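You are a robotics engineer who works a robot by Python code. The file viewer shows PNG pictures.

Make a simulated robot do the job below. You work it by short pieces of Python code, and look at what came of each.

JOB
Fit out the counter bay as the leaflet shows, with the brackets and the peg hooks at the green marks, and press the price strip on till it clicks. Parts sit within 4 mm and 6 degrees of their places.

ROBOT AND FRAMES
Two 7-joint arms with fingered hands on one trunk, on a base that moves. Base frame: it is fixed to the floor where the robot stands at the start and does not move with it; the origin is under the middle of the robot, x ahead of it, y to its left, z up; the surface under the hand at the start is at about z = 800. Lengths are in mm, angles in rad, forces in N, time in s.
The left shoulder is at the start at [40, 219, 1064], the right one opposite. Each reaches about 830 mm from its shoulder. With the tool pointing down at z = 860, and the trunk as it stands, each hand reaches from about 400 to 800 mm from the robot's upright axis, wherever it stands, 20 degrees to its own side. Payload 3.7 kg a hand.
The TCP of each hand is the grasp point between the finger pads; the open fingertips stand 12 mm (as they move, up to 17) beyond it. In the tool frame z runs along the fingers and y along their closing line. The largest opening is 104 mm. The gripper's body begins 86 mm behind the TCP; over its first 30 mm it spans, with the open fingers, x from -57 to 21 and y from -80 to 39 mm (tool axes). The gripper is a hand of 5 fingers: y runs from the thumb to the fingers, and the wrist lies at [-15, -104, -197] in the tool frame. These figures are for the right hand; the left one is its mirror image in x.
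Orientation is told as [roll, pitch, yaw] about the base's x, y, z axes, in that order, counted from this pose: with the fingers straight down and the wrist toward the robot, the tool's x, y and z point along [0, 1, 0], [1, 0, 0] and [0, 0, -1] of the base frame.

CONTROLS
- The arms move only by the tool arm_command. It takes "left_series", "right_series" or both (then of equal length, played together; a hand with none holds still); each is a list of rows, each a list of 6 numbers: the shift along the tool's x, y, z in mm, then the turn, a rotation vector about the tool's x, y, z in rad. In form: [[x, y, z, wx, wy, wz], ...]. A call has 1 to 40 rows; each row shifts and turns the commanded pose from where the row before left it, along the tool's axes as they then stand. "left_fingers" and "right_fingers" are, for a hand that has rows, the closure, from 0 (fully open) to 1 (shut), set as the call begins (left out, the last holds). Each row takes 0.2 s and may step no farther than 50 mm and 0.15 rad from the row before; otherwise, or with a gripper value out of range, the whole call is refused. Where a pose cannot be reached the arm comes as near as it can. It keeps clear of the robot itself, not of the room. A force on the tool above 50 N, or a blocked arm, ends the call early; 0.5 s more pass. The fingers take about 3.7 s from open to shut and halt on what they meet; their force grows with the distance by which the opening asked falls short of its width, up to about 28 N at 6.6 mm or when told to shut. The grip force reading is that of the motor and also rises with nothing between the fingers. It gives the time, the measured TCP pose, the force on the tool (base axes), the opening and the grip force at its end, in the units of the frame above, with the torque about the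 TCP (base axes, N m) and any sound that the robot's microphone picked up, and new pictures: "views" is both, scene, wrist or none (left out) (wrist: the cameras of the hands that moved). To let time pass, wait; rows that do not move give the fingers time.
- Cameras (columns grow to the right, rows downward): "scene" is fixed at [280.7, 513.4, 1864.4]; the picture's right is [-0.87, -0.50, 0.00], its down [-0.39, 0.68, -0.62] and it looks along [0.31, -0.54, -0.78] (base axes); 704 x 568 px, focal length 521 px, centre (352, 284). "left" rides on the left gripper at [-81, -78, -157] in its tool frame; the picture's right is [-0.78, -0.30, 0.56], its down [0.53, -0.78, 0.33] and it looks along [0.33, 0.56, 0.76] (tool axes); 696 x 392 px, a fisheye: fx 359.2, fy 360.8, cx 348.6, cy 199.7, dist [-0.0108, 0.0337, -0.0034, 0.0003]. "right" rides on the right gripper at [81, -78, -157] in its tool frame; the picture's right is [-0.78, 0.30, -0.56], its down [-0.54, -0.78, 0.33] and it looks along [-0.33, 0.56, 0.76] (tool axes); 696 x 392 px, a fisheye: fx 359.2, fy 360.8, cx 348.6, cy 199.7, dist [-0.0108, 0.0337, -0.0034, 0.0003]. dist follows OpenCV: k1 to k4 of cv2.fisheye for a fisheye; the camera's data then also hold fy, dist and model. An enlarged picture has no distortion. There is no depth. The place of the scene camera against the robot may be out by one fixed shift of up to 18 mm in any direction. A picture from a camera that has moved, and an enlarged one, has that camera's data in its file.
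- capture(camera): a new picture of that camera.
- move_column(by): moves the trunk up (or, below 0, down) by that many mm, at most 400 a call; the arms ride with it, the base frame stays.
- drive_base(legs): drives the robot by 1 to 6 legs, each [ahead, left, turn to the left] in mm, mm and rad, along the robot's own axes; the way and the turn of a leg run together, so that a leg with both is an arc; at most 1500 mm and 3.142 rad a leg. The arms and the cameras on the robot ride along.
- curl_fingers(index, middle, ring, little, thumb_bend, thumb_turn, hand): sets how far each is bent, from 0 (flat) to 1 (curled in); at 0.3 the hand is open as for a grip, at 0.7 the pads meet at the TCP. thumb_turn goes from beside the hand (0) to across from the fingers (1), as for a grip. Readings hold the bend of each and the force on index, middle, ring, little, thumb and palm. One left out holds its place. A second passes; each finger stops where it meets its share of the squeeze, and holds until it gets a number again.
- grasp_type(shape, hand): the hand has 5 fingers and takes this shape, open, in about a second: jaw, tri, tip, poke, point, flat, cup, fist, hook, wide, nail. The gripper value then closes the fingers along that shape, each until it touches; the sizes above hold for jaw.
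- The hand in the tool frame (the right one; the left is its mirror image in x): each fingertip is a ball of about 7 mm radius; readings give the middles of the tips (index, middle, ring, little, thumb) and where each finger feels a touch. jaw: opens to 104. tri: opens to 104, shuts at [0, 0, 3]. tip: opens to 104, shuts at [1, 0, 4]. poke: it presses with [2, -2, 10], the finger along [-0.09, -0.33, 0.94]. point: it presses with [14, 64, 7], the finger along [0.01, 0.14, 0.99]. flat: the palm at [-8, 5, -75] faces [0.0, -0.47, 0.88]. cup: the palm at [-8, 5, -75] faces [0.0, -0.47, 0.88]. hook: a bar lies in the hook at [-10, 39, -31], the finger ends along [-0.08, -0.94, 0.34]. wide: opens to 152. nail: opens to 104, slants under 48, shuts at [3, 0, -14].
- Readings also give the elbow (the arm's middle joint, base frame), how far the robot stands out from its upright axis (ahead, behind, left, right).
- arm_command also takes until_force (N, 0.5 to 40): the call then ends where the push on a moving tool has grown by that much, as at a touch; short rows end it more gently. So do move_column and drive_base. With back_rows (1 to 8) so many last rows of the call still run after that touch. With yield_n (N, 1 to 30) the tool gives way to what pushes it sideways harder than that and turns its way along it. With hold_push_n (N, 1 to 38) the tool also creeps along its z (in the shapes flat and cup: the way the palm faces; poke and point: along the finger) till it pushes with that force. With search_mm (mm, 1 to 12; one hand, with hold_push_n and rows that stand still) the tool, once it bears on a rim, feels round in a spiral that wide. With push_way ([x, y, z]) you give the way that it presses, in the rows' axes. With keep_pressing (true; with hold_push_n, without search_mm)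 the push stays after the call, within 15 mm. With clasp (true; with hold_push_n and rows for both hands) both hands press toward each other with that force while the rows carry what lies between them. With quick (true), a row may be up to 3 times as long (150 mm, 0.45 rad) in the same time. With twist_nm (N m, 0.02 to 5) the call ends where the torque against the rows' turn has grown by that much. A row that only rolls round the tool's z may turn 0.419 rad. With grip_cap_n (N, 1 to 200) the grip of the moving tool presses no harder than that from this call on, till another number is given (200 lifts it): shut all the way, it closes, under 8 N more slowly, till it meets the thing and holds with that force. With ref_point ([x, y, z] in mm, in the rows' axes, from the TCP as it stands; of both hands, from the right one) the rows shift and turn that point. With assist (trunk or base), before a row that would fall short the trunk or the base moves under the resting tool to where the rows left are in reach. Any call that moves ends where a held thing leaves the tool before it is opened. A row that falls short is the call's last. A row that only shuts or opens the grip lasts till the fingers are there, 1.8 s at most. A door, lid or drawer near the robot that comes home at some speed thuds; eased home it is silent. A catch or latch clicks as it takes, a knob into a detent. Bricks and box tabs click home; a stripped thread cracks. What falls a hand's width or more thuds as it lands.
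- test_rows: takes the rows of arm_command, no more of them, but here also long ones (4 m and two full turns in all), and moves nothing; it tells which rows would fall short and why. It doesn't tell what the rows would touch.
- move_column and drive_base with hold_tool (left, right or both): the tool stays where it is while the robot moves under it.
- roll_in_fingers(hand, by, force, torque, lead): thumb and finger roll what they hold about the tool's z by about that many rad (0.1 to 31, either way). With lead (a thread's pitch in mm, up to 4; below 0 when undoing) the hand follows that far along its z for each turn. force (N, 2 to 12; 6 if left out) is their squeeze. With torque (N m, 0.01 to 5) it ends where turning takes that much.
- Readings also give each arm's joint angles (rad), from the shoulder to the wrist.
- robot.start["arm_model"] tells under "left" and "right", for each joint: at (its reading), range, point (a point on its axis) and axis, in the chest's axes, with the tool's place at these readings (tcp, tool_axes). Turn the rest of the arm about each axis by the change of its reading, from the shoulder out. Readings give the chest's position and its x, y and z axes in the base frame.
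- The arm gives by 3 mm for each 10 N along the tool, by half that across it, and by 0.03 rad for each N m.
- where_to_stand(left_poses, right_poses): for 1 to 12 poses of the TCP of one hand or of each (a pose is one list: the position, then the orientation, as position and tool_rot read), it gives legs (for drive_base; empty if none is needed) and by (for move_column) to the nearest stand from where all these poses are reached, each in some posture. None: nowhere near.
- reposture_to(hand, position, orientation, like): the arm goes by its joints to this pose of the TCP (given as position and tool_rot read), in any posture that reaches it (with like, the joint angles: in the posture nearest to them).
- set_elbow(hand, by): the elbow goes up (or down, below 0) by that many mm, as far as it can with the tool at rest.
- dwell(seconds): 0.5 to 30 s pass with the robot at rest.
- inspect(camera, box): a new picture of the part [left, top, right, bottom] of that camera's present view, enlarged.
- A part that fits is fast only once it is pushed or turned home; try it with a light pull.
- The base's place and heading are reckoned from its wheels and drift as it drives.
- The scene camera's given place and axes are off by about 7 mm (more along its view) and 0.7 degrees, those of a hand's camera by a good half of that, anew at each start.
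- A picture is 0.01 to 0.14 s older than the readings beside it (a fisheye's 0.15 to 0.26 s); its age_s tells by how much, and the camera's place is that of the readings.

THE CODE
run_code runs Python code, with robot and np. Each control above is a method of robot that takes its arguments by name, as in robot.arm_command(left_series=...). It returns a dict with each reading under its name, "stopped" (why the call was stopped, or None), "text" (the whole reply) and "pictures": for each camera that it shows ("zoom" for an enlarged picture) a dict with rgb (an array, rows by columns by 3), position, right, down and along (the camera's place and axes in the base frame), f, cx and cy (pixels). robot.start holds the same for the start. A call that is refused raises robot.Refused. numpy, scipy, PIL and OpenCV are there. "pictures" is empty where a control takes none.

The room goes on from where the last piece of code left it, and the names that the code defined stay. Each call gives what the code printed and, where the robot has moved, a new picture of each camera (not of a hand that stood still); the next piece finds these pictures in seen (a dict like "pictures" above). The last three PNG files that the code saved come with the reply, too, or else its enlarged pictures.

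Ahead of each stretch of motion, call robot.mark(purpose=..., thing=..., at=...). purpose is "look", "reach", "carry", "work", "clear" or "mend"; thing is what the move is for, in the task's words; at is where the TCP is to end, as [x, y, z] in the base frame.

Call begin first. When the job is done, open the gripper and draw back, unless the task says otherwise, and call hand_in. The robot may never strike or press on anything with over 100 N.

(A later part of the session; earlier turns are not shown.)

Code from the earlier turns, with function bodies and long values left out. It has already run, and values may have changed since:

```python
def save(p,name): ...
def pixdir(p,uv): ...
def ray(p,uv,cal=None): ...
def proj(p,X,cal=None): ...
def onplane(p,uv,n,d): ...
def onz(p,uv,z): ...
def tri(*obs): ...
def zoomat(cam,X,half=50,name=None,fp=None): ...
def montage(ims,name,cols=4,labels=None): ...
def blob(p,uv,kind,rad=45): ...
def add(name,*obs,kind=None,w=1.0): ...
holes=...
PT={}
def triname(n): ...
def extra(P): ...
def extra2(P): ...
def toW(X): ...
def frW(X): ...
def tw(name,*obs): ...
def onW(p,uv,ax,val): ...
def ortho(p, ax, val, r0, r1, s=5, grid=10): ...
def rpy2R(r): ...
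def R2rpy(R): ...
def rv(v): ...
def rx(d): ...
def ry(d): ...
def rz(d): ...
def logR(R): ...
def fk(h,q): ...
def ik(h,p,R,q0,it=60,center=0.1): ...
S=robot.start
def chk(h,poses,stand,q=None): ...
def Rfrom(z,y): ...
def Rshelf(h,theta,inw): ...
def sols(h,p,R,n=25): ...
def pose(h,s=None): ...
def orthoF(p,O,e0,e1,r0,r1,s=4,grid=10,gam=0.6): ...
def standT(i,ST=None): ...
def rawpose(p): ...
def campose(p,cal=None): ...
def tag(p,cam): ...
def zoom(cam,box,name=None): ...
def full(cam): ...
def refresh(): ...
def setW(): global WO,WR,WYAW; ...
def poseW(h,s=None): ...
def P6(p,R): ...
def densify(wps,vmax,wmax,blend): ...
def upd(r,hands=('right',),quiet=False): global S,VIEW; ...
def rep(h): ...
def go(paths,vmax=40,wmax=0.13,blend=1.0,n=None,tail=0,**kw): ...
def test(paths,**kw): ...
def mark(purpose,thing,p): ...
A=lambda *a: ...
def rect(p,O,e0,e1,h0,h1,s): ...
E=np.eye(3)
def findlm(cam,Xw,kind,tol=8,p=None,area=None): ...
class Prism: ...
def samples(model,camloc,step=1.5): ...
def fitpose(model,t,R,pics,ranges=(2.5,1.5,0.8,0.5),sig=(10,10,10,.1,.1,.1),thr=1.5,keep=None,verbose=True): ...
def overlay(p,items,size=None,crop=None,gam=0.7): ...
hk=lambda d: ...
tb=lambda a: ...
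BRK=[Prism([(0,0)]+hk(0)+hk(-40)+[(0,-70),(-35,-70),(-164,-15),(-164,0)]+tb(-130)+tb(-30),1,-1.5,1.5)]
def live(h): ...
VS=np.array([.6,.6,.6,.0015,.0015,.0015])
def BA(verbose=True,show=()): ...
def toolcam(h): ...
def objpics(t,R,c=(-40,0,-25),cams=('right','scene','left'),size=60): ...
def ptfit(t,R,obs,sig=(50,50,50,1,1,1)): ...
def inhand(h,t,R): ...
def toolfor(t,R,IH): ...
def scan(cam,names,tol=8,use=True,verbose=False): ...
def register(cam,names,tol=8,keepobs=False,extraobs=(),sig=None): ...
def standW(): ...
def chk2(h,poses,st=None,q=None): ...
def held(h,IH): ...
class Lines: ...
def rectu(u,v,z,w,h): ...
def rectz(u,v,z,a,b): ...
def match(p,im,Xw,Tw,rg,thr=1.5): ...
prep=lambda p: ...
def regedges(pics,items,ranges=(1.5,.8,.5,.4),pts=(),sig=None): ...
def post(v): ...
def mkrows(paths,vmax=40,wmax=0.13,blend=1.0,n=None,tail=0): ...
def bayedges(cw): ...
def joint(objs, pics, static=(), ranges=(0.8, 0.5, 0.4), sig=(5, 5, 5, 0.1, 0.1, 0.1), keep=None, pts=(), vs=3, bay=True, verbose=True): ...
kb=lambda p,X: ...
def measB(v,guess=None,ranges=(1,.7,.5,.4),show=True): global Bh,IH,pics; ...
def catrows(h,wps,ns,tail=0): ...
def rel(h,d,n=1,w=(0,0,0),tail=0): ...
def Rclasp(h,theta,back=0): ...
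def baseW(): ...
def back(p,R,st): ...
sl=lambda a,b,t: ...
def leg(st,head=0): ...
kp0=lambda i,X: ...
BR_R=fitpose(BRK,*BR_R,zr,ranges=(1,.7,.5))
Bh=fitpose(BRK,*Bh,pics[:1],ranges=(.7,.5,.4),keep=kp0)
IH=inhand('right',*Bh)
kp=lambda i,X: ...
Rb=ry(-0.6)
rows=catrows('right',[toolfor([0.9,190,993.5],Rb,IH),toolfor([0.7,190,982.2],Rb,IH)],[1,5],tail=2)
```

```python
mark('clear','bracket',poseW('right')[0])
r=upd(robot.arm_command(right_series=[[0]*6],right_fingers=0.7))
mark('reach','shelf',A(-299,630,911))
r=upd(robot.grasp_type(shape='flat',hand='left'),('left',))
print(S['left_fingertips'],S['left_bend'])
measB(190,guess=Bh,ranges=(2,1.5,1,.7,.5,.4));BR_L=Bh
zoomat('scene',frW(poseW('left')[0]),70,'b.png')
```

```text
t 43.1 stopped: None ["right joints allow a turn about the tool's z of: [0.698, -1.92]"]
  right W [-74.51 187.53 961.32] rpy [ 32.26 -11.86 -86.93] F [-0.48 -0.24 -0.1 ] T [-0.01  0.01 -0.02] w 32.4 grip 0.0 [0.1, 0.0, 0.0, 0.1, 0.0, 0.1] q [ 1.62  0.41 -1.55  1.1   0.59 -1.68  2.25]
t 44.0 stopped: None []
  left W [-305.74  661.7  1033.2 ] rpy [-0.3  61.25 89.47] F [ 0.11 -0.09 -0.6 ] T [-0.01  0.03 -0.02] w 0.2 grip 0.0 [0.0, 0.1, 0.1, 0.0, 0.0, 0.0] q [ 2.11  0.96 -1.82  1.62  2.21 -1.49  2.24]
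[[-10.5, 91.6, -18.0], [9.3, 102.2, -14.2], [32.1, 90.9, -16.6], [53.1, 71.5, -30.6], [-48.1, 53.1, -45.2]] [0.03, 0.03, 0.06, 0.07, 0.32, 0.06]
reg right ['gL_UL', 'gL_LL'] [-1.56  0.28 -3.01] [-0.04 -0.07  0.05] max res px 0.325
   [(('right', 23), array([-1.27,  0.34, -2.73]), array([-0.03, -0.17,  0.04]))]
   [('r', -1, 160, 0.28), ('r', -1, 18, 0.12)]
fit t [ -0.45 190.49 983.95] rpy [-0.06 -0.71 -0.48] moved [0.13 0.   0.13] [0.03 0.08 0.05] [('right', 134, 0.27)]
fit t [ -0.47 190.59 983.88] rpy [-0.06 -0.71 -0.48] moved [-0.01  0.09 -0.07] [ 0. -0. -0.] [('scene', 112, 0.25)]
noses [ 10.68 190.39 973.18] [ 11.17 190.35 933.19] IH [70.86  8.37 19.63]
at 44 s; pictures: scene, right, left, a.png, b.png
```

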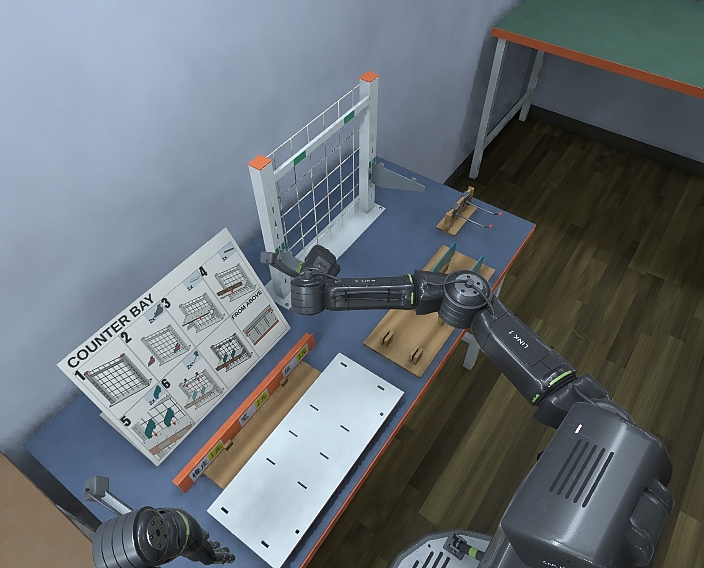

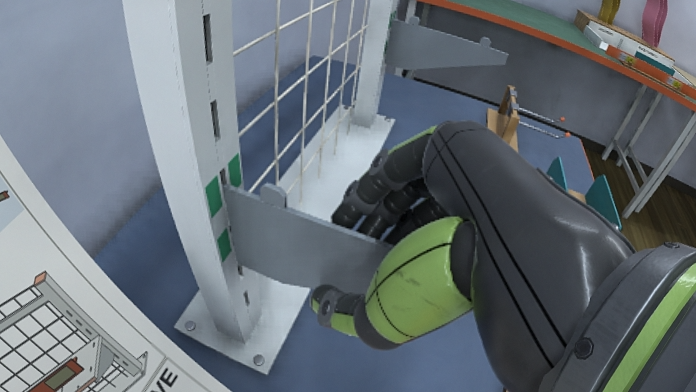

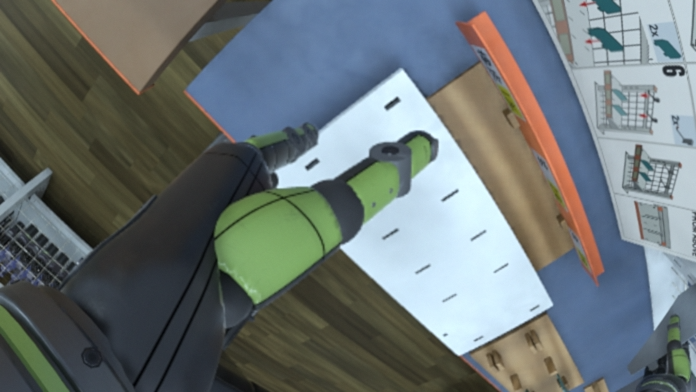

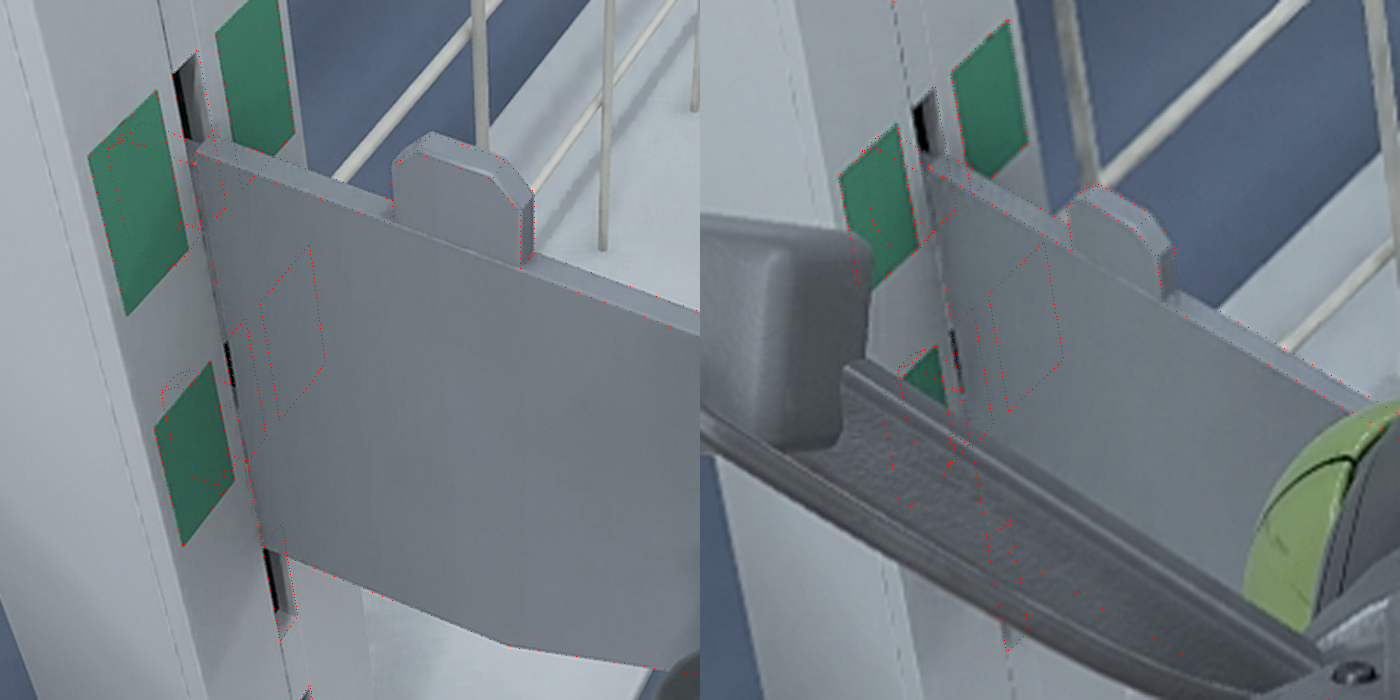

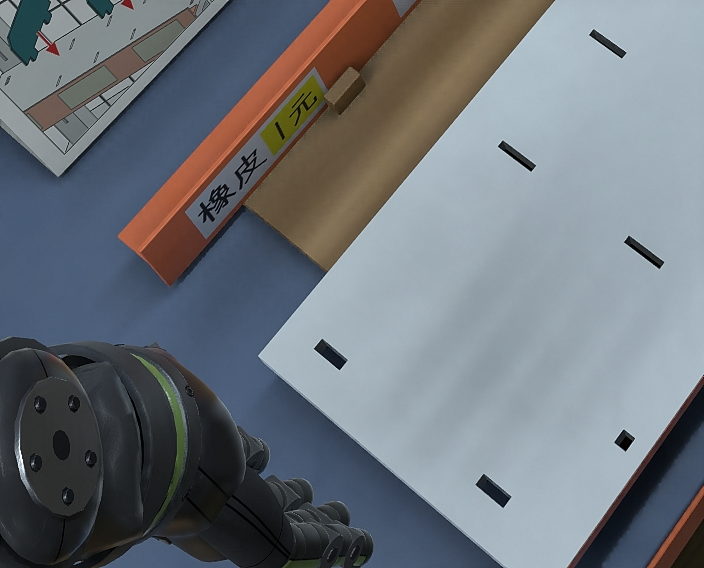

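```python
TH=29
for n in ('hRB','hRF','hLB','sh_BR'): print(n,toW(PT[n]))
SHO=(toW(PT['hRB'])+toW(PT['hLB']))/2   # shelf frame: between the rear bracket holes, on the top face
print(SHO)
SHELF=[Prism([(27.5,-210),(27.5,210),(-146.2,210),(-146.2,-210)],2,-12,0),
 Lines([rectz(a,b,0,16.8,5.9) for a in(0,-100) for b in(-190,190)]+[rectz(a,b,0,22,4.1) for a in(-9.8,-89.8) for b in(-70,0,70)]+[rectz(-134.7,b,0,7.1,7.1) for b in(-140,140)])]
def clasp_pose(h,t,gap=0,dz=0):
    s=1 if h=='right' else -1;R=rz(s*1.2)@Rclasp(h,TH)
    c=A(-s*10.8,91.25,-17.3)
    return np.array(t)+A(-59.3,-s*(217+gap),-12.5+dz)-R@c,R
for h,s in(('left',1),('right',-1)):
    p,R=clasp_pose(h,SHO);print(h,p,[(p+R@(np.array(t)*[s,1,1])).round(1) for t in S['left_fingertips']])
p,R=toolcam('right');pr=clasp_pose('right',SHO,14,45);pl=clasp_pose('left',SHO,14,45)
pathR=[(p+A(-5,0,95),R),(A(-220,260,1060),sl(R,pr[1],0.6)),pr]
test({'right':pathR+[clasp_pose('right',SHO)],'left':[pl,clasp_pose('left',SHO)]},blend=0)
qr=chk2('right',pathR+[clasp_pose('right',SHO)]);ql=chk2('left',[pl,clasp_pose('left',SHO)])
for h,q in(('right',qr),('left',ql)): chk2(h,[clasp_pose(h,A(-170,0,1020)),clasp_pose(h,A(-30,0,1020)),clasp_pose(h,A(-30,0,995))],(A(-690,0,1234),E),q)
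```

```text
hRB [-250.5   290.16  846.03]
hRF [-350.4   290.16  845.99]
hLB [-250.54  670.17  845.86]
sh_BR [-223.32  270.07  846.02]
[-250.52  480.16  845.95]
left [-300.27  637.58  904.87] [array([-288.5,  697.5,  833.5]), array([-308.3,  699.7,  822.4]), array([-331.1,  696.8,  833.4]), array([-352.1,  700.1,  857.2]), array([-250.8,  701.8,  880.3])]
right [-300.27  322.75  904.87] [array([-288.5,  262.8,  833.5]), array([-308.3,  260.6,  822.4]), array([-331.1,  263.5,  833.4]), array([-352.1,  260.2,  857.2]), array([-250.8,  258.5,  880.3])]
every row is in reach
left fingertips at the last pose, as now bent (base frame): [[608.0, 446.0, 831.0], [587.0, 449.0, 820.0], [565.0, 448.0, 831.0], [544.0, 453.0, 855.0], [644.0, 446.0, 878.0]]
right fingertips at the last pose, as now bent (base frame): [[565.0, 61.0, 880.0], [548.0, 62.0, 880.0], [532.0, 60.0, 882.0], [515.0, 50.0, 886.0], [560.0, 83.0, 920.0]]
[ -76.  191. 1057.] [ 1.78  0.37 -1.51  1.01  0.64 -1.74  2.09] err 0.0 0.000 margin 0.27 elbow [-440.  162. 1127.] wrist [-201.  319. 1191.]
[-220.  260. 1060.] [ 2.04  0.69 -1.63  1.38  1.68 -1.73  2.26] err 0.0 0.000 margin 0.27 elbow [-508.   71. 1180.] wrist [-287.  241. 1272.]
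[-300.  309.  950.] [ 1.69  0.96 -1.5   1.69  1.98 -1.45  2.28] err 0.0 0.000 margin 0.55 elbow [-542.    9. 1089.] wrist [-313.  187. 1137.]
[-300.  323.  905.] [ 1.57  0.95 -1.48  1.72  1.9  -1.37  2.3 ] err 0.0 0.000 margin 0.63 elbow [-536.   12. 1067.] wrist [-313.  201. 1092.]
[-300.  652.  950.] [ 1.76  0.99 -1.59  1.69  2.01 -1.43  2.27] err 0.0 0.000 margin 0.58 elbow [-544.  950. 1098.] wrist [-313.  774. 1137.]
[-300.  638.  905.] [ 1.6   0.97 -1.51  1.73  1.91 -1.37  2.29] err 0.0 0.000 margin 0.64 elbow [-538.  947. 1069.] wrist [-313.  760. 1092.]
[-220. -157. 1079.] [ 1.56  0.97 -1.46  1.74  1.89 -1.39  2.31] err 0.0 0.000 margin 0.62 elbow [-455. -468. 1236.] wrist [-232. -280. 1266.]
[ -80. -157. 1079.] [ 1.55  0.55 -1.39  0.94  1.85 -1.54  1.94] err 0.0 0.000 margin 0.46 elbow [-370. -367. 1232.] wrist [ -92. -280. 1266.]
[ -80. -157. 1054.] [ 1.49  0.55 -1.35  0.94  1.8  -1.52  1.93] err 0.0 0.000 margin 0.49 elbow [-371. -368. 1216.] wrist [ -92. -280. 1241.]
[-220.  157. 1079.] [ 1.58  0.96 -1.48  1.74  1.9  -1.38  2.31] err 0.0 0.000 margin 0.63 elbow [-454.  470. 1237.] wrist [-232.  280. 1266.]
[ -80.  157. 1079.] [ 1.55  0.55 -1.39  0.94  1.85 -1.54  1.95] err 0.0 0.000 margin 0.47 elbow [-370.  369. 1232.] wrist [ -92.  280. 1266.]
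[ -80.  157. 1054.] [ 1.49  0.55 -1.36  0.94  1.8  -1.52  1.94] err 0.0 0.000 margin 0.49 elbow [-370.  370. 1215.] wrist [ -92.  280. 1241.]
at 44 s; pictures: scene
```

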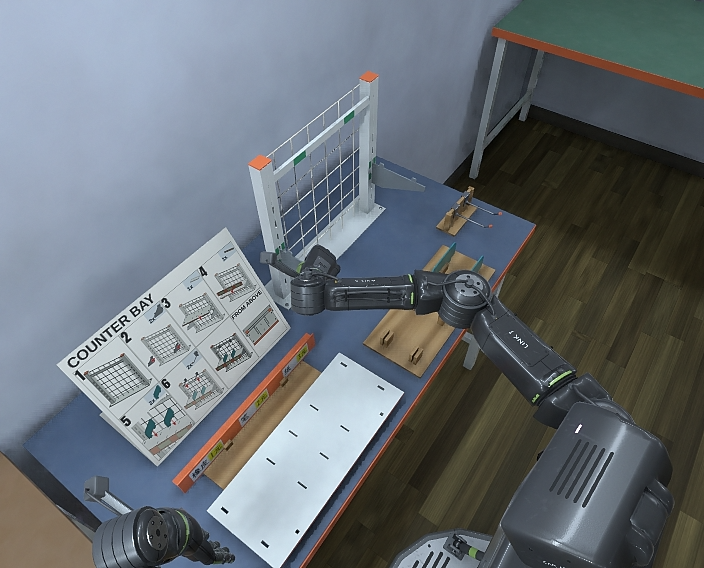

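```python
mark('reach','shelf',clasp_pose('right',SHO)[0])
r=go({'right':pathR,'left':[pl]},vmax=36,wmax=0.13,blend=0.8)
r=upd(robot.grasp_type(shape='flat',hand='right'),('right','left'))
print(S['right_fingertips'],S['left_fingertips'])
refresh()
register('right',list(holes),keepobs=True,sig=VS*[3,3,3,1,1,1]);register('left',list(holes),keepobs=True,sig=VS*[3,3,3,1,1,1])
for h in('right','left'):
    for p,R in (toolcam(h),poseW(h)): print(h,p,[(p+R@np.array(t)).round(1) for t in S[h+'_fingertips'][:3]])
zr=objpics(*BR_R,c=(-80,0,-25),cams=('scene',),size=100);zl=objpics(*BR_L,c=(-80,0,-25),cams=('scene',),size=100)
kk=lambda i,X:X[:,0]<-0.1
BR_R=fitpose(BRK,A(0,-190,983.9),ry(-.75),zr,ranges=(1.5,1,.7,.5),keep=kk,sig=(.1,.5,.1,.01,.001,.03))
BR_L=fitpose(BRK,A(0,190.2,983.9),BR_L[1],zl,ranges=(1,.7,.5),keep=kk,sig=(.1,.5,.1,.01,.001,.03))
montage([overlay(p,[(BRK,*BR_L),(BRK,*BR_R)]) for p in zl+zr],'a.png',2)
```

```text
t 47.8 stopped: None ["left joints allow a turn about the tool's z of: [1.396, -1.396]", "right joints allow a turn about the tool's z of: [1.396, -1.571]"]
  right W [-301.36  305.59  949.39] rpy [  0.47  60.91 -88.52] F [-0.9  -0.08 -0.4 ] T [0.02 0.02 0.02] w 32.4 grip 0.1 [0.1, 0.0, 0.0, 0.0, 0.0, 0.0] q [ 1.56  0.96 -1.32  1.7   1.9  -1.53  2.32]
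  left W [-302.24  650.67  950.4 ] rpy [ 0.44 60.67 89.18] F [ 0.37 -0.77  1.  ] T [ 0.   -0.02  0.02] w 0.2 grip 0.1 [0.0, 0.0, 0.0, 0.0, 0.0, 0.0] q [ 1.96  0.97 -1.86  1.69  2.12 -1.33  2.2 ]
   err [-1.1  -3.16 -0.48] [-0.09 -0.23 -0.14]
   err [-1.98 -0.91  0.53] [ 0.33  0.21 -0.01]
t 48.7 stopped: None []
  right W [-302.69  304.67  949.49] rpy [  0.47  60.79 -88.58] F [ 0.38 -0.87 -1.  ] T [-0.03 -0.04  0.02] w 96.1 grip 0.0 [0.1, 0.1, 0.1, 0.0, 0.0, 0.0] q [ 1.56  0.96 -1.32  1.7   1.9  -1.53  2.32]
  left W [-302.03  650.59  950.5 ] rpy [ 0.44 60.67 89.18] F [-0.04  0.4  -0.6 ] T [-0.    0.01 -0.01] w 0.2 grip 0.0 [0.1, 0.0, 0.0, 0.0, 0.0, 0.1] q [ 1.96  0.97 -1.86  1.69  2.12 -1.33  2.2 ]
[[11.5, 93.9, -21.0], [-10.4, 99.6, -12.8], [-31.8, 89.3, -15.8], [-53.7, 73.4, -33.3], [43.9, 55.1, -47.1]] [[-10.5, 91.6, -18.0], [10.5, 106.3, -19.4], [31.1, 97.4, -24.7], [52.8, 73.2, -32.8], [-40.5, 57.3, -47.6]]
reg right ['pR', 'd3B', 'd3F', 'd2B', 'd2F', 'd1B', 'd1F', 'hLB'] [-2.77  1.23  0.61] [ 0.02  0.13 -0.02] max res px 0.52
reg left ['hRB', 'hRF', 'pR', 'd3B', 'd3F', 'd2B', 'd2F', 'd1B', 'd1F', 'hLB'] [-0.16 -3.56 -1.66] [-0.07 -0.01  0.03] max res px 0.68
right [-299.52  307.45  947.52] [array([-287. ,  243.5,  875.8]), array([-308.9,  247.5,  866.8]), array([-330.4,  249.5,  877.3])]
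right [-302.69  304.67  949.49] [array([-289.8,  240.7,  877.8]), array([-311.7,  244.7,  868.8]), array([-333.2,  246.8,  879.1])]
left [-298.98  654.13  949.3 ] [array([-287.2,  714.2,  878. ]), array([-308.1,  723.1,  865.9]), array([-328.6,  723.9,  876.3])]
left [-302.03  650.59  950.5 ] [array([-290.5,  710.9,  879.4]), array([-311.4,  719.8,  867.4]), array([-331.9,  720.5,  877.8])]
fit t [  -0.03 -189.9   983.88] rpy [-0.27 -0.76 -0.74] moved [-0.03  0.1  -0.02] [-0.27 -0.01 -0.74] [('scene', 258, 0.27)]
fit t [ -0.04 190.45 983.87] rpy [ 0.14 -0.71 -0.65] moved [-0.04  0.25 -0.03] [ 0.2  -0.01 -0.17] [('scene', 258, 0.28)]
at 49 s; pictures: scene, right, left, a.png
```

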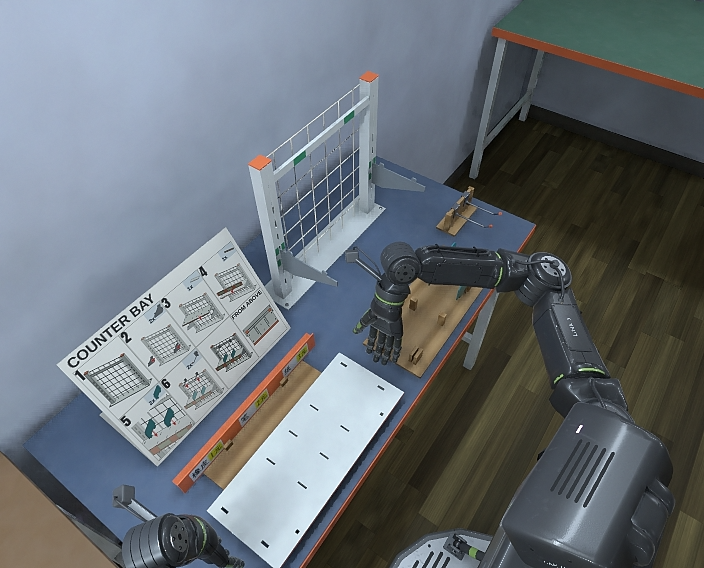

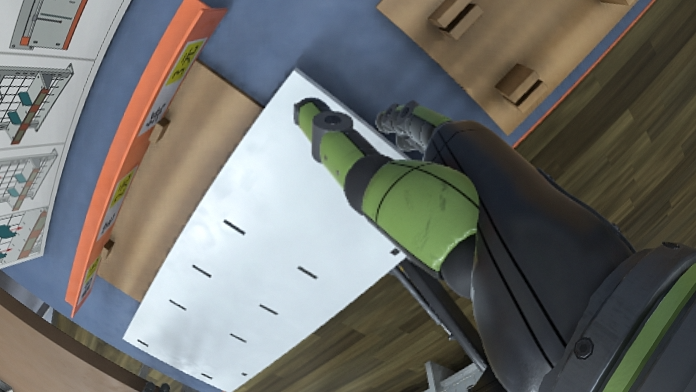

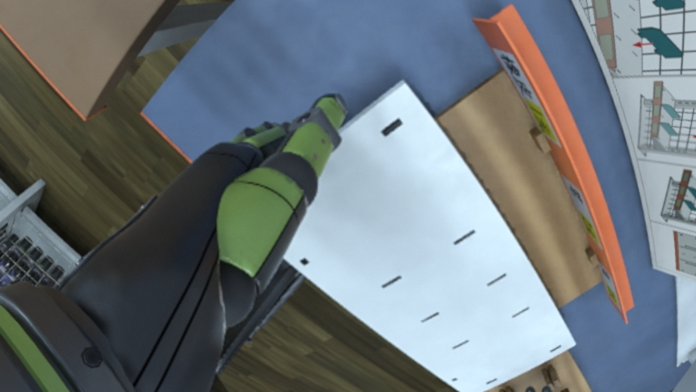

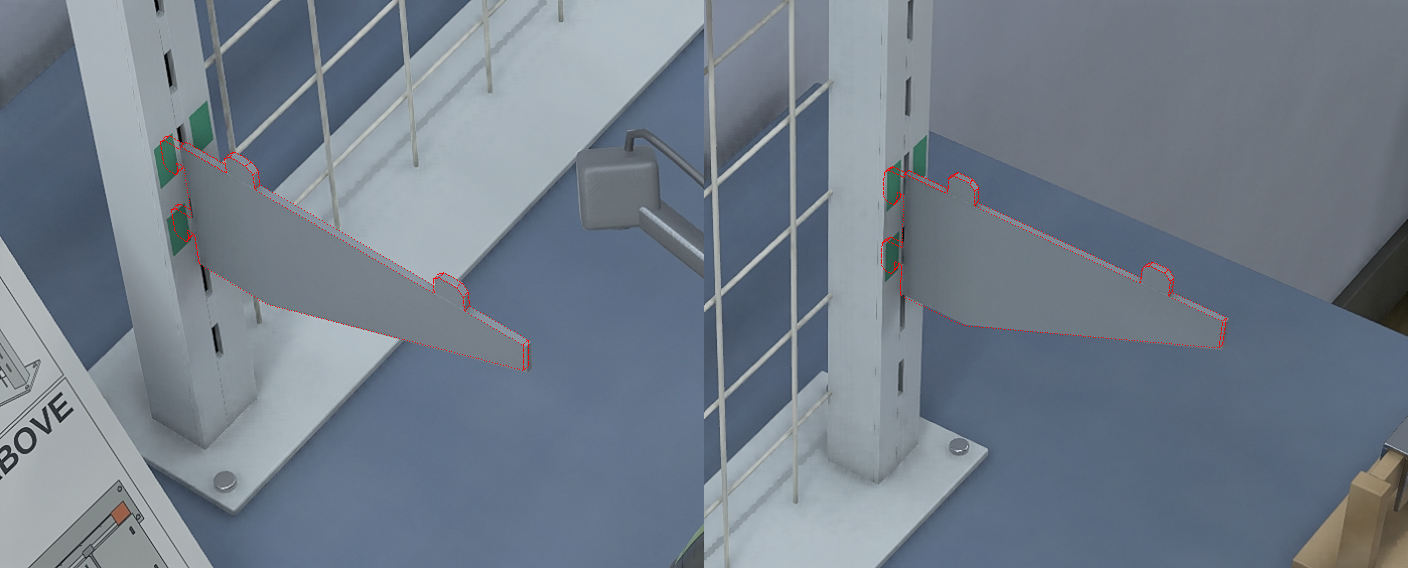

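```python
print(S['left_bend'],S['right_bend'])
r=go({'right':[clasp_pose('right',SHO,4,1)],'left':[clasp_pose('left',SHO,4,1)]},vmax=20,tail=1)
print(S['left_bend'],S['right_bend']);print(S['right_fingertips'],S['left_fingertips'])
refresh()
register('right',list(holes),keepobs=True,sig=VS*[3,3,3,1,1,1]);register('left',list(holes),keepobs=True,sig=VS*[3,3,3,1,1,1])
for h in('right','left'):
    p,R=toolcam(h); print(h,p,[(p+R@np.array(t)).round(1) for t in S[h+'_fingertips']])
zoomat('scene',frW([-310,265,850]),50,'a.png')
montage([zoomat('right',frW([-300,270,840]),70)['rgb'],zoomat('left',frW([-300,690,840]),70)['rgb']],'b.png',2)
```

```text
[0.02, 0.0, 0.0, 0.02, 0.7, 0.0] [0.02, 0.05, 0.07, 0.04, 0.33, 0.05]
t 50.3 stopped: None ["left joints allow a turn about the tool's z of: [1.396, -1.396]", "right joints allow a turn about the tool's z of: [1.396, -1.571]"]
  right W [-304.46  315.66  907.39] rpy [  0.07  61.08 -88.52] F [-0.3   1.08  0.  ] T [-0.03 -0.01  0.01] w 96.1 grip 0.1 [0.0, 0.1, 0.0, 0.0, 0.1, 0.0] q [ 1.48  0.95 -1.35  1.73  1.85 -1.44  2.31]
  left W [-300.8   639.05  906.3 ] rpy [-0.19 60.96 88.72] F [0.16 0.52 0.3 ] T [0.02 0.01 0.  ] w 0.2 grip 0.1 [0.1, 0.0, 0.1, 0.1, 0.0, 0.0] q [ 1.89  0.96 -1.91  1.73  2.07 -1.2   2.21]
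   err [-4.2  -3.09  1.52] [ 0.08 -0.03  0.21]
   err [-0.54 -2.53  0.43] [ 0.04 -0.09  0.09]
[0.02, 0.0, 0.0, 0.02, 0.7, 0.0] [0.01, 0.0, 0.0, 0.02, 0.7, 0.0]
[[11.8, 96.4, -23.9], [-10.7, 105.3, -20.1], [-32.0, 98.2, -24.7], [-54.0, 73.3, -33.4], [39.9, 57.1, -47.6]] [[-10.5, 91.6, -18.0], [10.5, 106.3, -19.4], [31.1, 97.4, -24.7], [52.8, 73.2, -32.8], [-40.5, 57.3, -47.6]]
reg right ['hRB', 'pR', 'd3B', 'd3F', 'd2B', 'd2F', 'd1B', 'd1F', 'hLB'] [-3.02  0.51  1.44] [-0.07  0.13  0.03] max res px 0.78
reg left ['hRB', 'd3B', 'd3F', 'd2B', 'd2F', 'd1B', 'd1F', 'hLB'] [ 0.1  -4.05 -0.56] [-0.03 -0.06  0.09] max res px 0.695
right [-300.89  319.07  905.92] [array([-287.7,  251.8,  833.1]), array([-310.2,  250.2,  823.6]), array([-331.5,  249.1,  832.1]), array([-353.5,  253. ,  858.2]), array([-259.4,  250.8,  878.9])]
left [-298.6   641.88  905.59] [array([-286.6,  701.8,  834.2]), array([-307.4,  710.5,  822. ]), array([-328. ,  711.3,  832.2]), array([-349.9,  707.1,  857.3]), array([-256.6,  710.4,  878.7])]
at 50 s; pictures: scene, right, left, a.png, b.png
```

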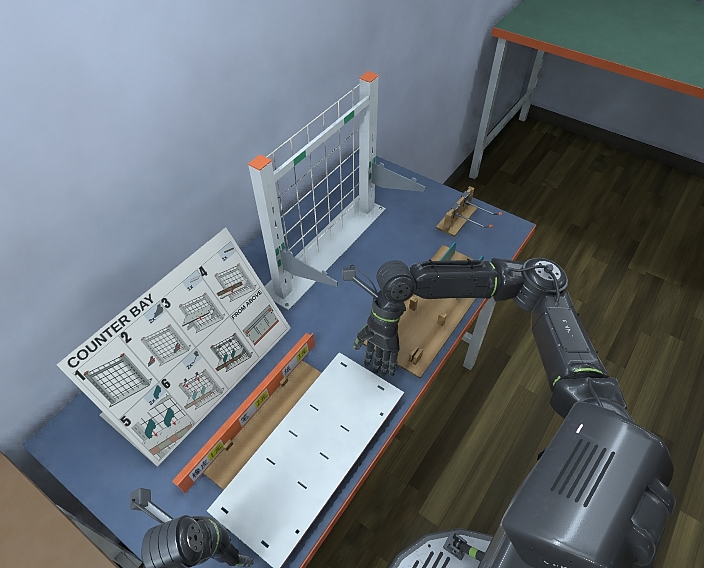

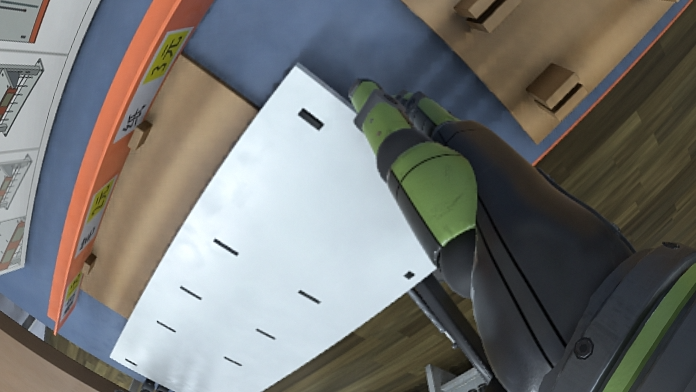

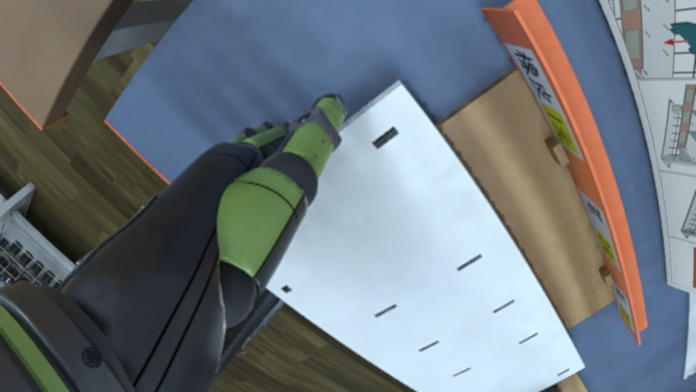

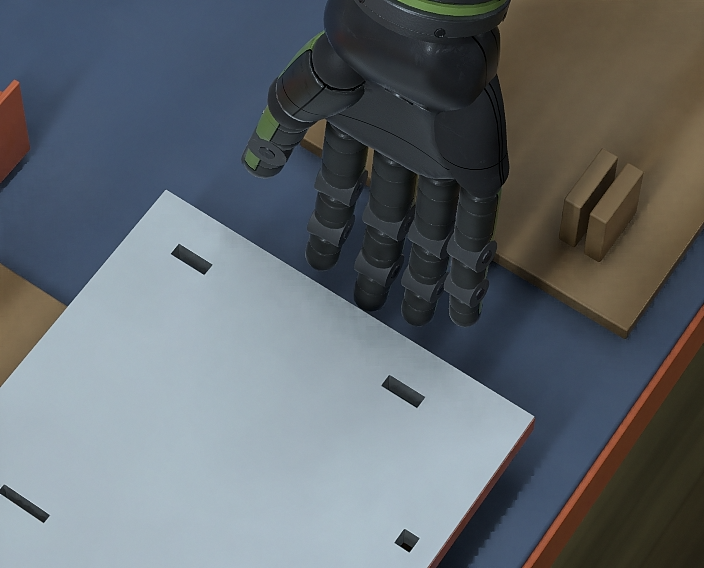

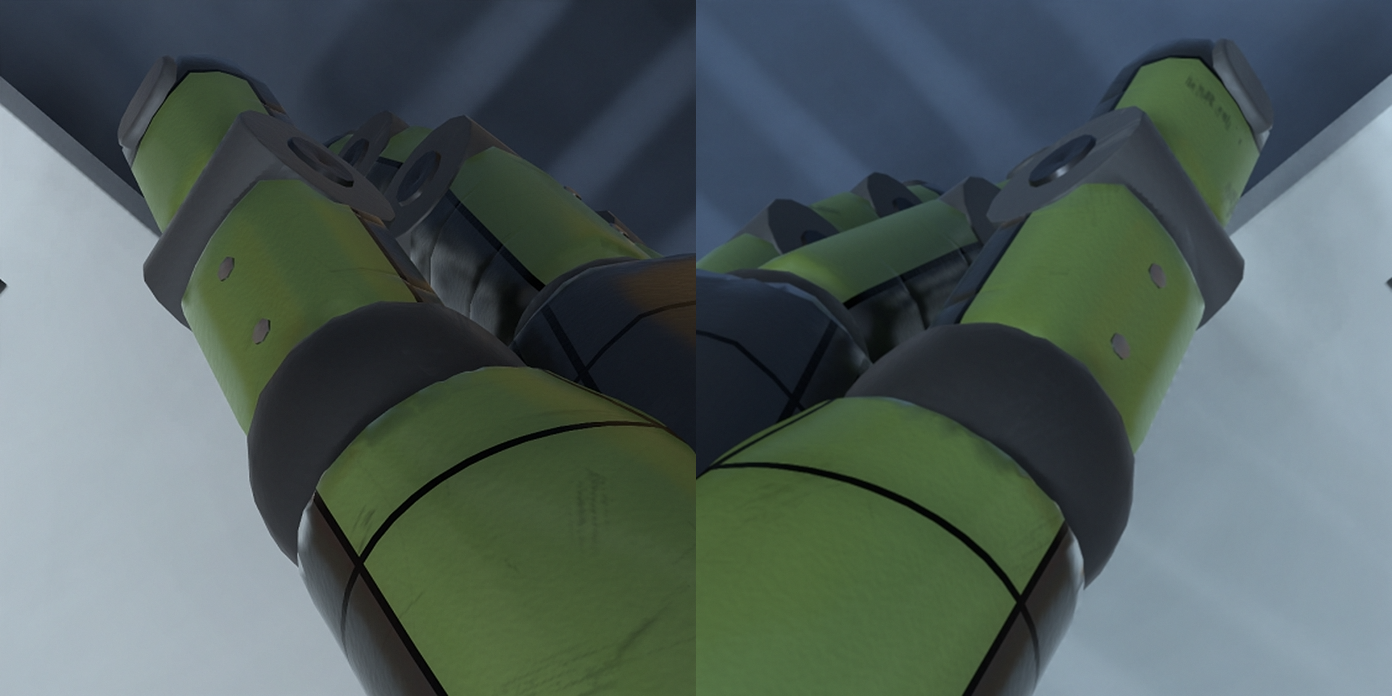

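```python
def clasp_pose(h,t,gap=0,dz=0):
    s=1 if h=='right' else -1;R=rz(-s*1.8)@Rclasp(h,TH)
    c=A(-s*9.9,97.1,-24.3)
    return np.array(t)+A(-59.3,-s*(217+gap),-13.5+dz)-R@c,R
r=go({h:[clasp_pose(h,SHO,0.8)] for h in('right','left')},n=3)
refresh()
register('right',list(holes),sig=VS*[3,3,3,1,1,1]);register('left',list(holes),sig=VS*[3,3,3,1,1,1])
for h in('right','left'): print(h,toolcam(h)[0]-clasp_pose(h,SHO)[0])
p,R=toolcam('right');ref=[float(x) for x in (SHO+A(-59.3,0,-6)-p)@R]
r=upd(robot.arm_command(right_series=[[0]*6]*6,left_series=[[0]*6]*6,clasp=True,hold_push_n=14,ref_point=ref),('right','left'))
print(r['text'])
```

```text
t 51.3 stopped: None ["left joints allow a turn about the tool's z of: [1.396, -1.396]", "right joints allow a turn about the tool's z of: [1.396, -1.571]"]
  right W [-301.06  328.21  905.39] rpy [  0.59  60.96 -91.28] F [-0.69 -0.16 -0.1 ] T [-0.02  0.01  0.02] w 96.1 grip 0.0 [0.0, 0.1, 0.0, 0.1, 0.1, 0.1] q [ 1.48  0.94 -1.35  1.76  1.82 -1.41  2.41]
  left W [-300.33  626.95  906.3 ] rpy [ 0.04 60.73 92.1 ] F [0.56 1.66 0.  ] T [ 0.07 -0.03  0.01] w 0.2 grip 0.1 [1.1, 0.0, 0.1, 0.1, 0.0, 0.0] q [ 1.9   0.94 -1.92  1.76  2.05 -1.17  2.31]
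   err [-3.28 -2.14 -0.2 ] [-0.04 -0.28  0.01]
   err [-2.55 -3.03  0.71] [0.27 0.03 0.27]
reg right ['hRB', 'pR', 'd3B', 'd3F', 'd2B', 'd2F', 'd1B', 'd1F', 'hLB'] [-2.94  1.69  2.  ] [ 0.07  0.03 -0.14] max res px 1.54
reg left ['hRB', 'd3B', 'd3F', 'd2B', 'd2F', 'd1B', 'd1F', 'hLB'] [-1.75 -3.11 -1.93] [-0.1   0.04 -0.  ] max res px 0.75
right [-0.31 -0.36 -0.11]
left [0.04 2.15 0.29]
t 53.0 stopped: None ["left joints allow a turn about the tool's z of: [6.283, -1.396]", "right joints allow a turn about the tool's z of: [1.396, -1.571]"]
  right W [-299.17  337.41  905.19] rpy [  0.53  59.13 -91.39] F [ -0.9  -12.53  -1.  ] T [-0.86 -0.06  0.13] w 0.0 grip 0.1 [4.9, 2.6, 5.5, 0.0, 0.0, 0.0] q [ 1.49  0.9  -1.36  1.76  1.79 -1.43  2.45]
  left W [-299.43  616.89  904.3 ] rpy [ 0.44 59.41 92.16] F [-0.03 11.74 -1.8 ] T [ 0.72  0.05 -0.17] w 0.2 grip 0.1 [1.8, 3.3, 6.2, 0.0, 0.0, 0.0] q [ 1.9   0.91 -1.91  1.77  2.04 -1.17  2.35]
time_s: 53.0
left_position: [588.2, 365.6, 901.8]
left_tool_rot: [0.008, 1.037, 1.52]
left_wrist_force: [1.0, 11.7, -1.8]
left_mean force: [0.54, 6.3, 0.69]
left_torque: [0.72, -0.01, -0.17]
left_width: 0.2
left_finger_force: 0.1
left_shape: flat
left_bend: [0.0, 0.0, 0.0, 0.02, 0.7, 0.0]
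left_finger forces: [1.8, 3.3, 6.2, 0.0, 0.0, 0.0]
left_fingertips: [[-13.1, 100.2, -29.1], [11.3, 108.3, -22.1], [34.1, 101.4, -28.8], [54.2, 73.9, -33.5], [-40.5, 57.3, -47.6]]
left_touch: [[-12.0, 96.8, -25.1], [11.1, 97.3, -25.2], [32.6, 97.8, -26.1], -, -]
left_joint angles: [1.902, 0.906, -1.913, 1.766, 2.035, -1.171, 2.347]
left_elbow: [383.0, 702.2, 1125.3]
right_position: [563.7, 87.2, 902.7]
right_tool_rot: [0.009, 1.032, -1.684]
right_wrist_force: [-2.0, -12.4, -1.0]
right_mean force: [-0.63, -7.57, 0.15]
right_torque: [-0.86, 0.02, 0.13]
right_width: 0.0
right_finger_force: 0.1
right_shape: flat
right_bend: [0.0, 0.0, 0.0, 0.0, 0.7, 0.0]
right_finger forces: [4.9, 2.6, 5.5, 0.0, 0.0, 0.0]
right_fingertips: [[11.4, 98.9, -27.7], [-11.4, 105.7, -21.0], [-33.1, 100.6, -27.8], [-55.0, 74.6, -34.8], [39.9, 57.1, -47.6]]
right_touch: [[11.0, 96.6, -23.1], [-10.8, 96.7, -24.3], [-33.4, 96.8, -24.8], -, -]
right_joint angles: [1.491, 0.902, -1.358, 1.758, 1.791, -1.426, 2.449]
right_elbow: [310.5, -211.3, 1045.5]
left joints allow a turn about the tool's z of: [6.283, -1.396]
right joints allow a turn about the tool's z of: [1.396, -1.571]
trunk travel left (down, up): [-299.0, 172.0]
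robot x, y, heading: [100.1, 264.9, -0.094]
stands out: [528.0, 399.0, 531.0, 528.0]
chest position: [101.8, 267.7, 1062.2]
chest axes: [[0.9956, -0.0937, -0.0018], [0.0937, 0.9956, 0.0001], [0.0018, -0.0003, 1.0]]
at 53 s; pictures: scene, right, left, 463_zoom.png, 464_zoom.png, 465_zoom.png
```

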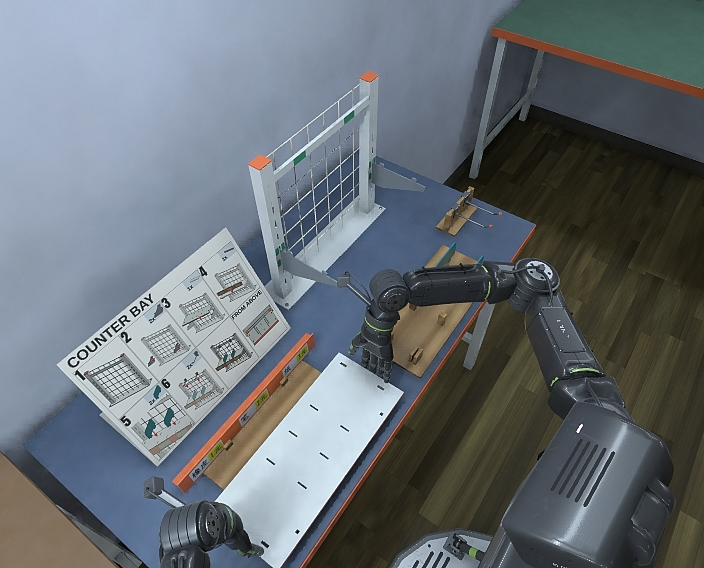

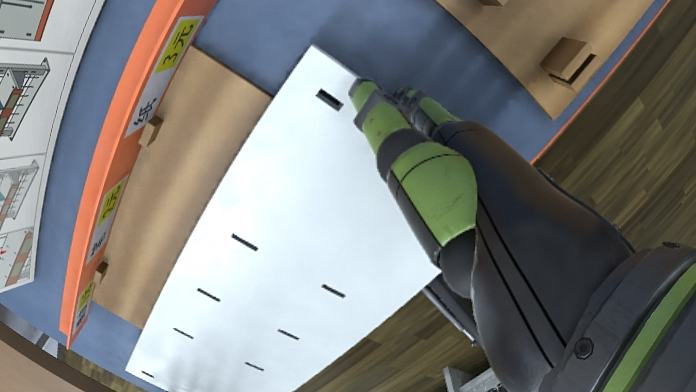

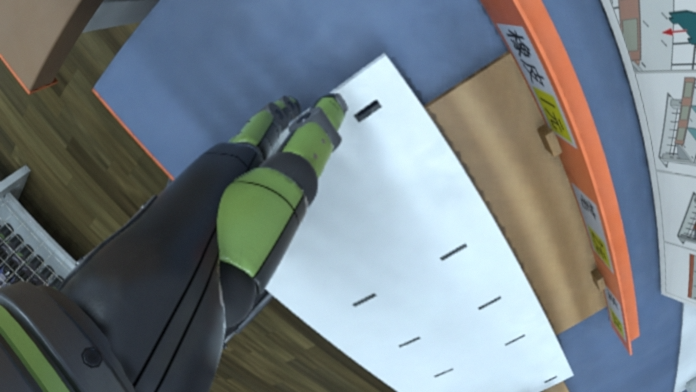

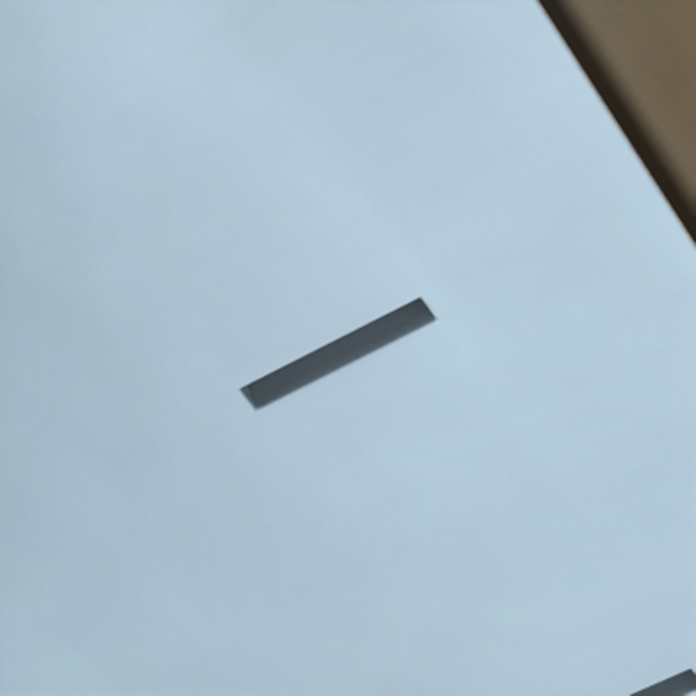

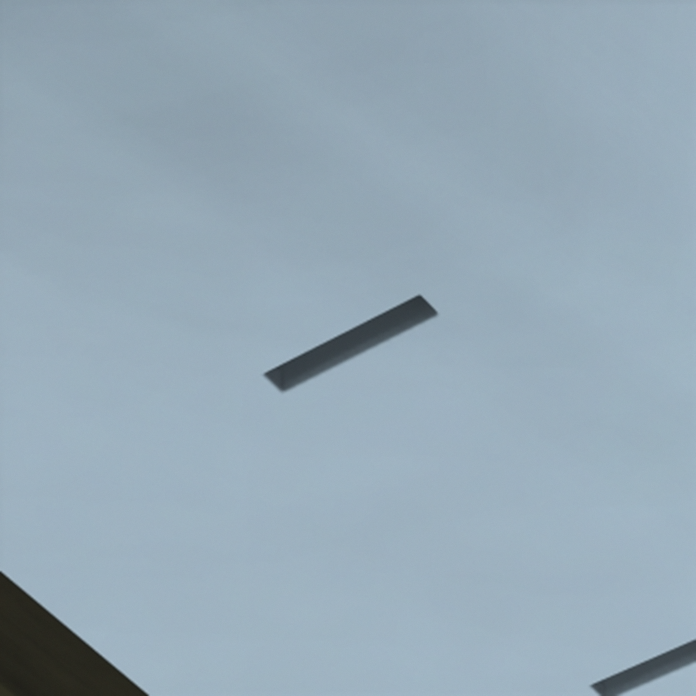

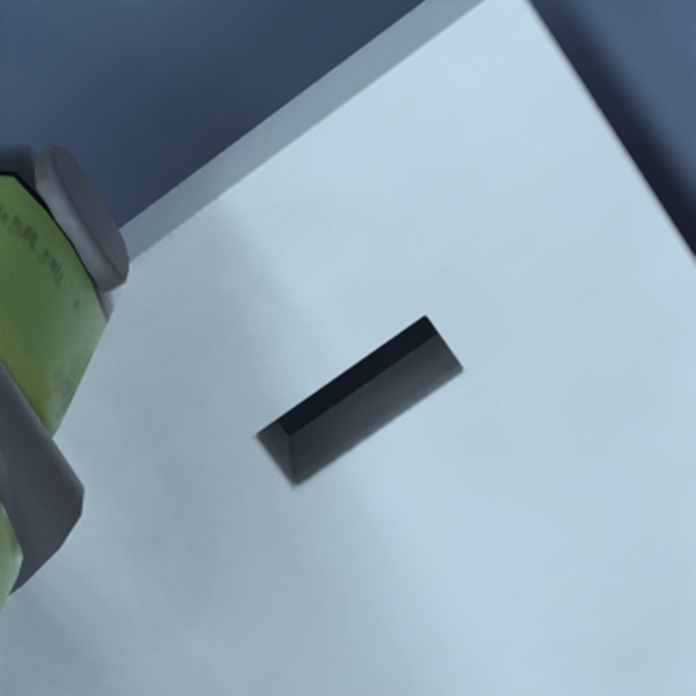

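```python
refresh()
mark('carry','shelf',clasp_pose('right',A(-30,1,996))[0])
def bothrows(d,w=(0,0,0),n=3,tail=1,c=None,ease=False):
    # rigid move of both hands: shift d, turn w (deg) about point c; plain TCP rows
    out={}
    k=np.minimum(1,np.minimum(np.arange(1,n+1),np.arange(n,0,-1))/3.) if ease else np.ones(n);f=np.r_[0,np.cumsum(k)/k.sum()]
    for h in('right','left'):
        p,R=poseW(h);cc=p if c is None else np.array(c);P=[(cc+np.array(d)*t+rv(np.radians(w)*t)@(p-cc),rv(np.radians(w)*t)@R) for t in f]
        out[h+'_series']=[[float(x) for x in np.r_[(P[i+1][0]-P[i][0])@P[i][1],logR(P[i][1].T@P[i+1][1])]] for i in range(n)]+[[0.]*6]*tail
    return out
r=upd(robot.arm_command(**bothrows((0,0,12),n=4,tail=2),clasp=True,hold_push_n=15,ref_point=ref),('right','left'))
print(S['right_mean force'],S['left_mean force'],S['right_touch'],S['left_touch'],S['right_fingertips'],S['left_fingertips'])
refresh()
HOLE={'hRB':(0,-190),'hRF':(-100,-190),'hLB':(0,190),'hLF':(-100,190),'pR':(-134.7,-140),'pL':(-134.7,140),'d3B':(-9.8,-70),'d3F':(-89.8,-70),'d2B':(-9.8,0),'d2F':(-89.8,0),'d1B':(-9.8,70),'d1F':(-89.8,70)}
def shelfobs(cam,t,R,tol=6,names=None):
    out=[]
    for n in names or HOLE:
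        X=A(*HOLE[n],0);f=findlm(cam,t+R@X,'dark',tol,area={'h':98,'p':50,'d':88}[n[0]])
        if f: out.append((n,X,f[0],f[1]))
    return out
ob=shelfobs('scene',SHO+A(0,0,12),E);print([o[0] for o in ob])
SH=ptfit(SHO+A(0,0,12),E,[(p,X,uv) for n,X,p,uv in ob]);print(SH[0],np.degrees(logR(SH[1])))
zoomat('scene',frW([-310,265,860]),50,'a.png')
```

```text
t 54.7 stopped: None ["left joints allow a turn about the tool's z of: [6.283, -1.396]", "right joints allow a turn about the tool's z of: [1.396, -1.571]"]
  right W [-299.37  333.98  915.49] rpy [  0.19  58.62 -91.56] F [  0.25 -17.65  -2.3 ] T [-1.05 -0.04  0.25] w 96.1 grip 0.0 [8.0, 1.3, 8.6, 0.0, 0.0, 0.0] q [ 1.51  0.9  -1.35  1.75  1.8  -1.46  2.45]
  left W [-299.56  620.59  915.7 ] rpy [ 0.33 58.73 91.93] F [-0.89 18.09 -3.  ] T [ 1.07 -0.04 -0.31] w 0.2 grip 0.0 [5.3, 2.8, 9.9, 0.0, 0.0, 0.1] q [ 1.92  0.91 -1.9   1.76  2.04 -1.21  2.35]
[-1.44, -17.37, -2.97] [1.42, 17.35, -2.92] [[11.5, 94.8, -20.7], [-11.1, 93.9, -23.0], [-32.5, 94.2, -23.3], None, None] [[-12.1, 93.9, -21.2], [11.5, 95.0, -22.3], [33.0, 94.8, -21.7], None, None] [[11.9, 96.8, -26.1], [-11.0, 105.7, -19.1], [-33.0, 98.0, -24.6], [-54.8, 74.4, -37.2], [39.9, 57.1, -47.6]] [[-12.2, 96.6, -25.2], [10.9, 106.0, -19.5], [33.3, 97.7, -24.6], [54.1, 73.1, -32.2], [-40.5, 57.3, -47.6]]
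['hRB', 'hRF', 'hLF', 'pR', 'pL', 'd3B', 'd3F', 'd2B', 'd2F', 'd1B', 'd1F']
pt res [-0.4 -0.2  0.  -0.  -0.3 -0.2 -0.  -0.   0.   0.   0.3  0.1 -0.  -0.  -0.1  0.2  0.3  0.2  0.  -0.1  0.1  0.1]
[-250.22  480.98  857.21] [-0.21  0.79  0.02]
at 55 s; pictures: scene, right, left, a.png
```

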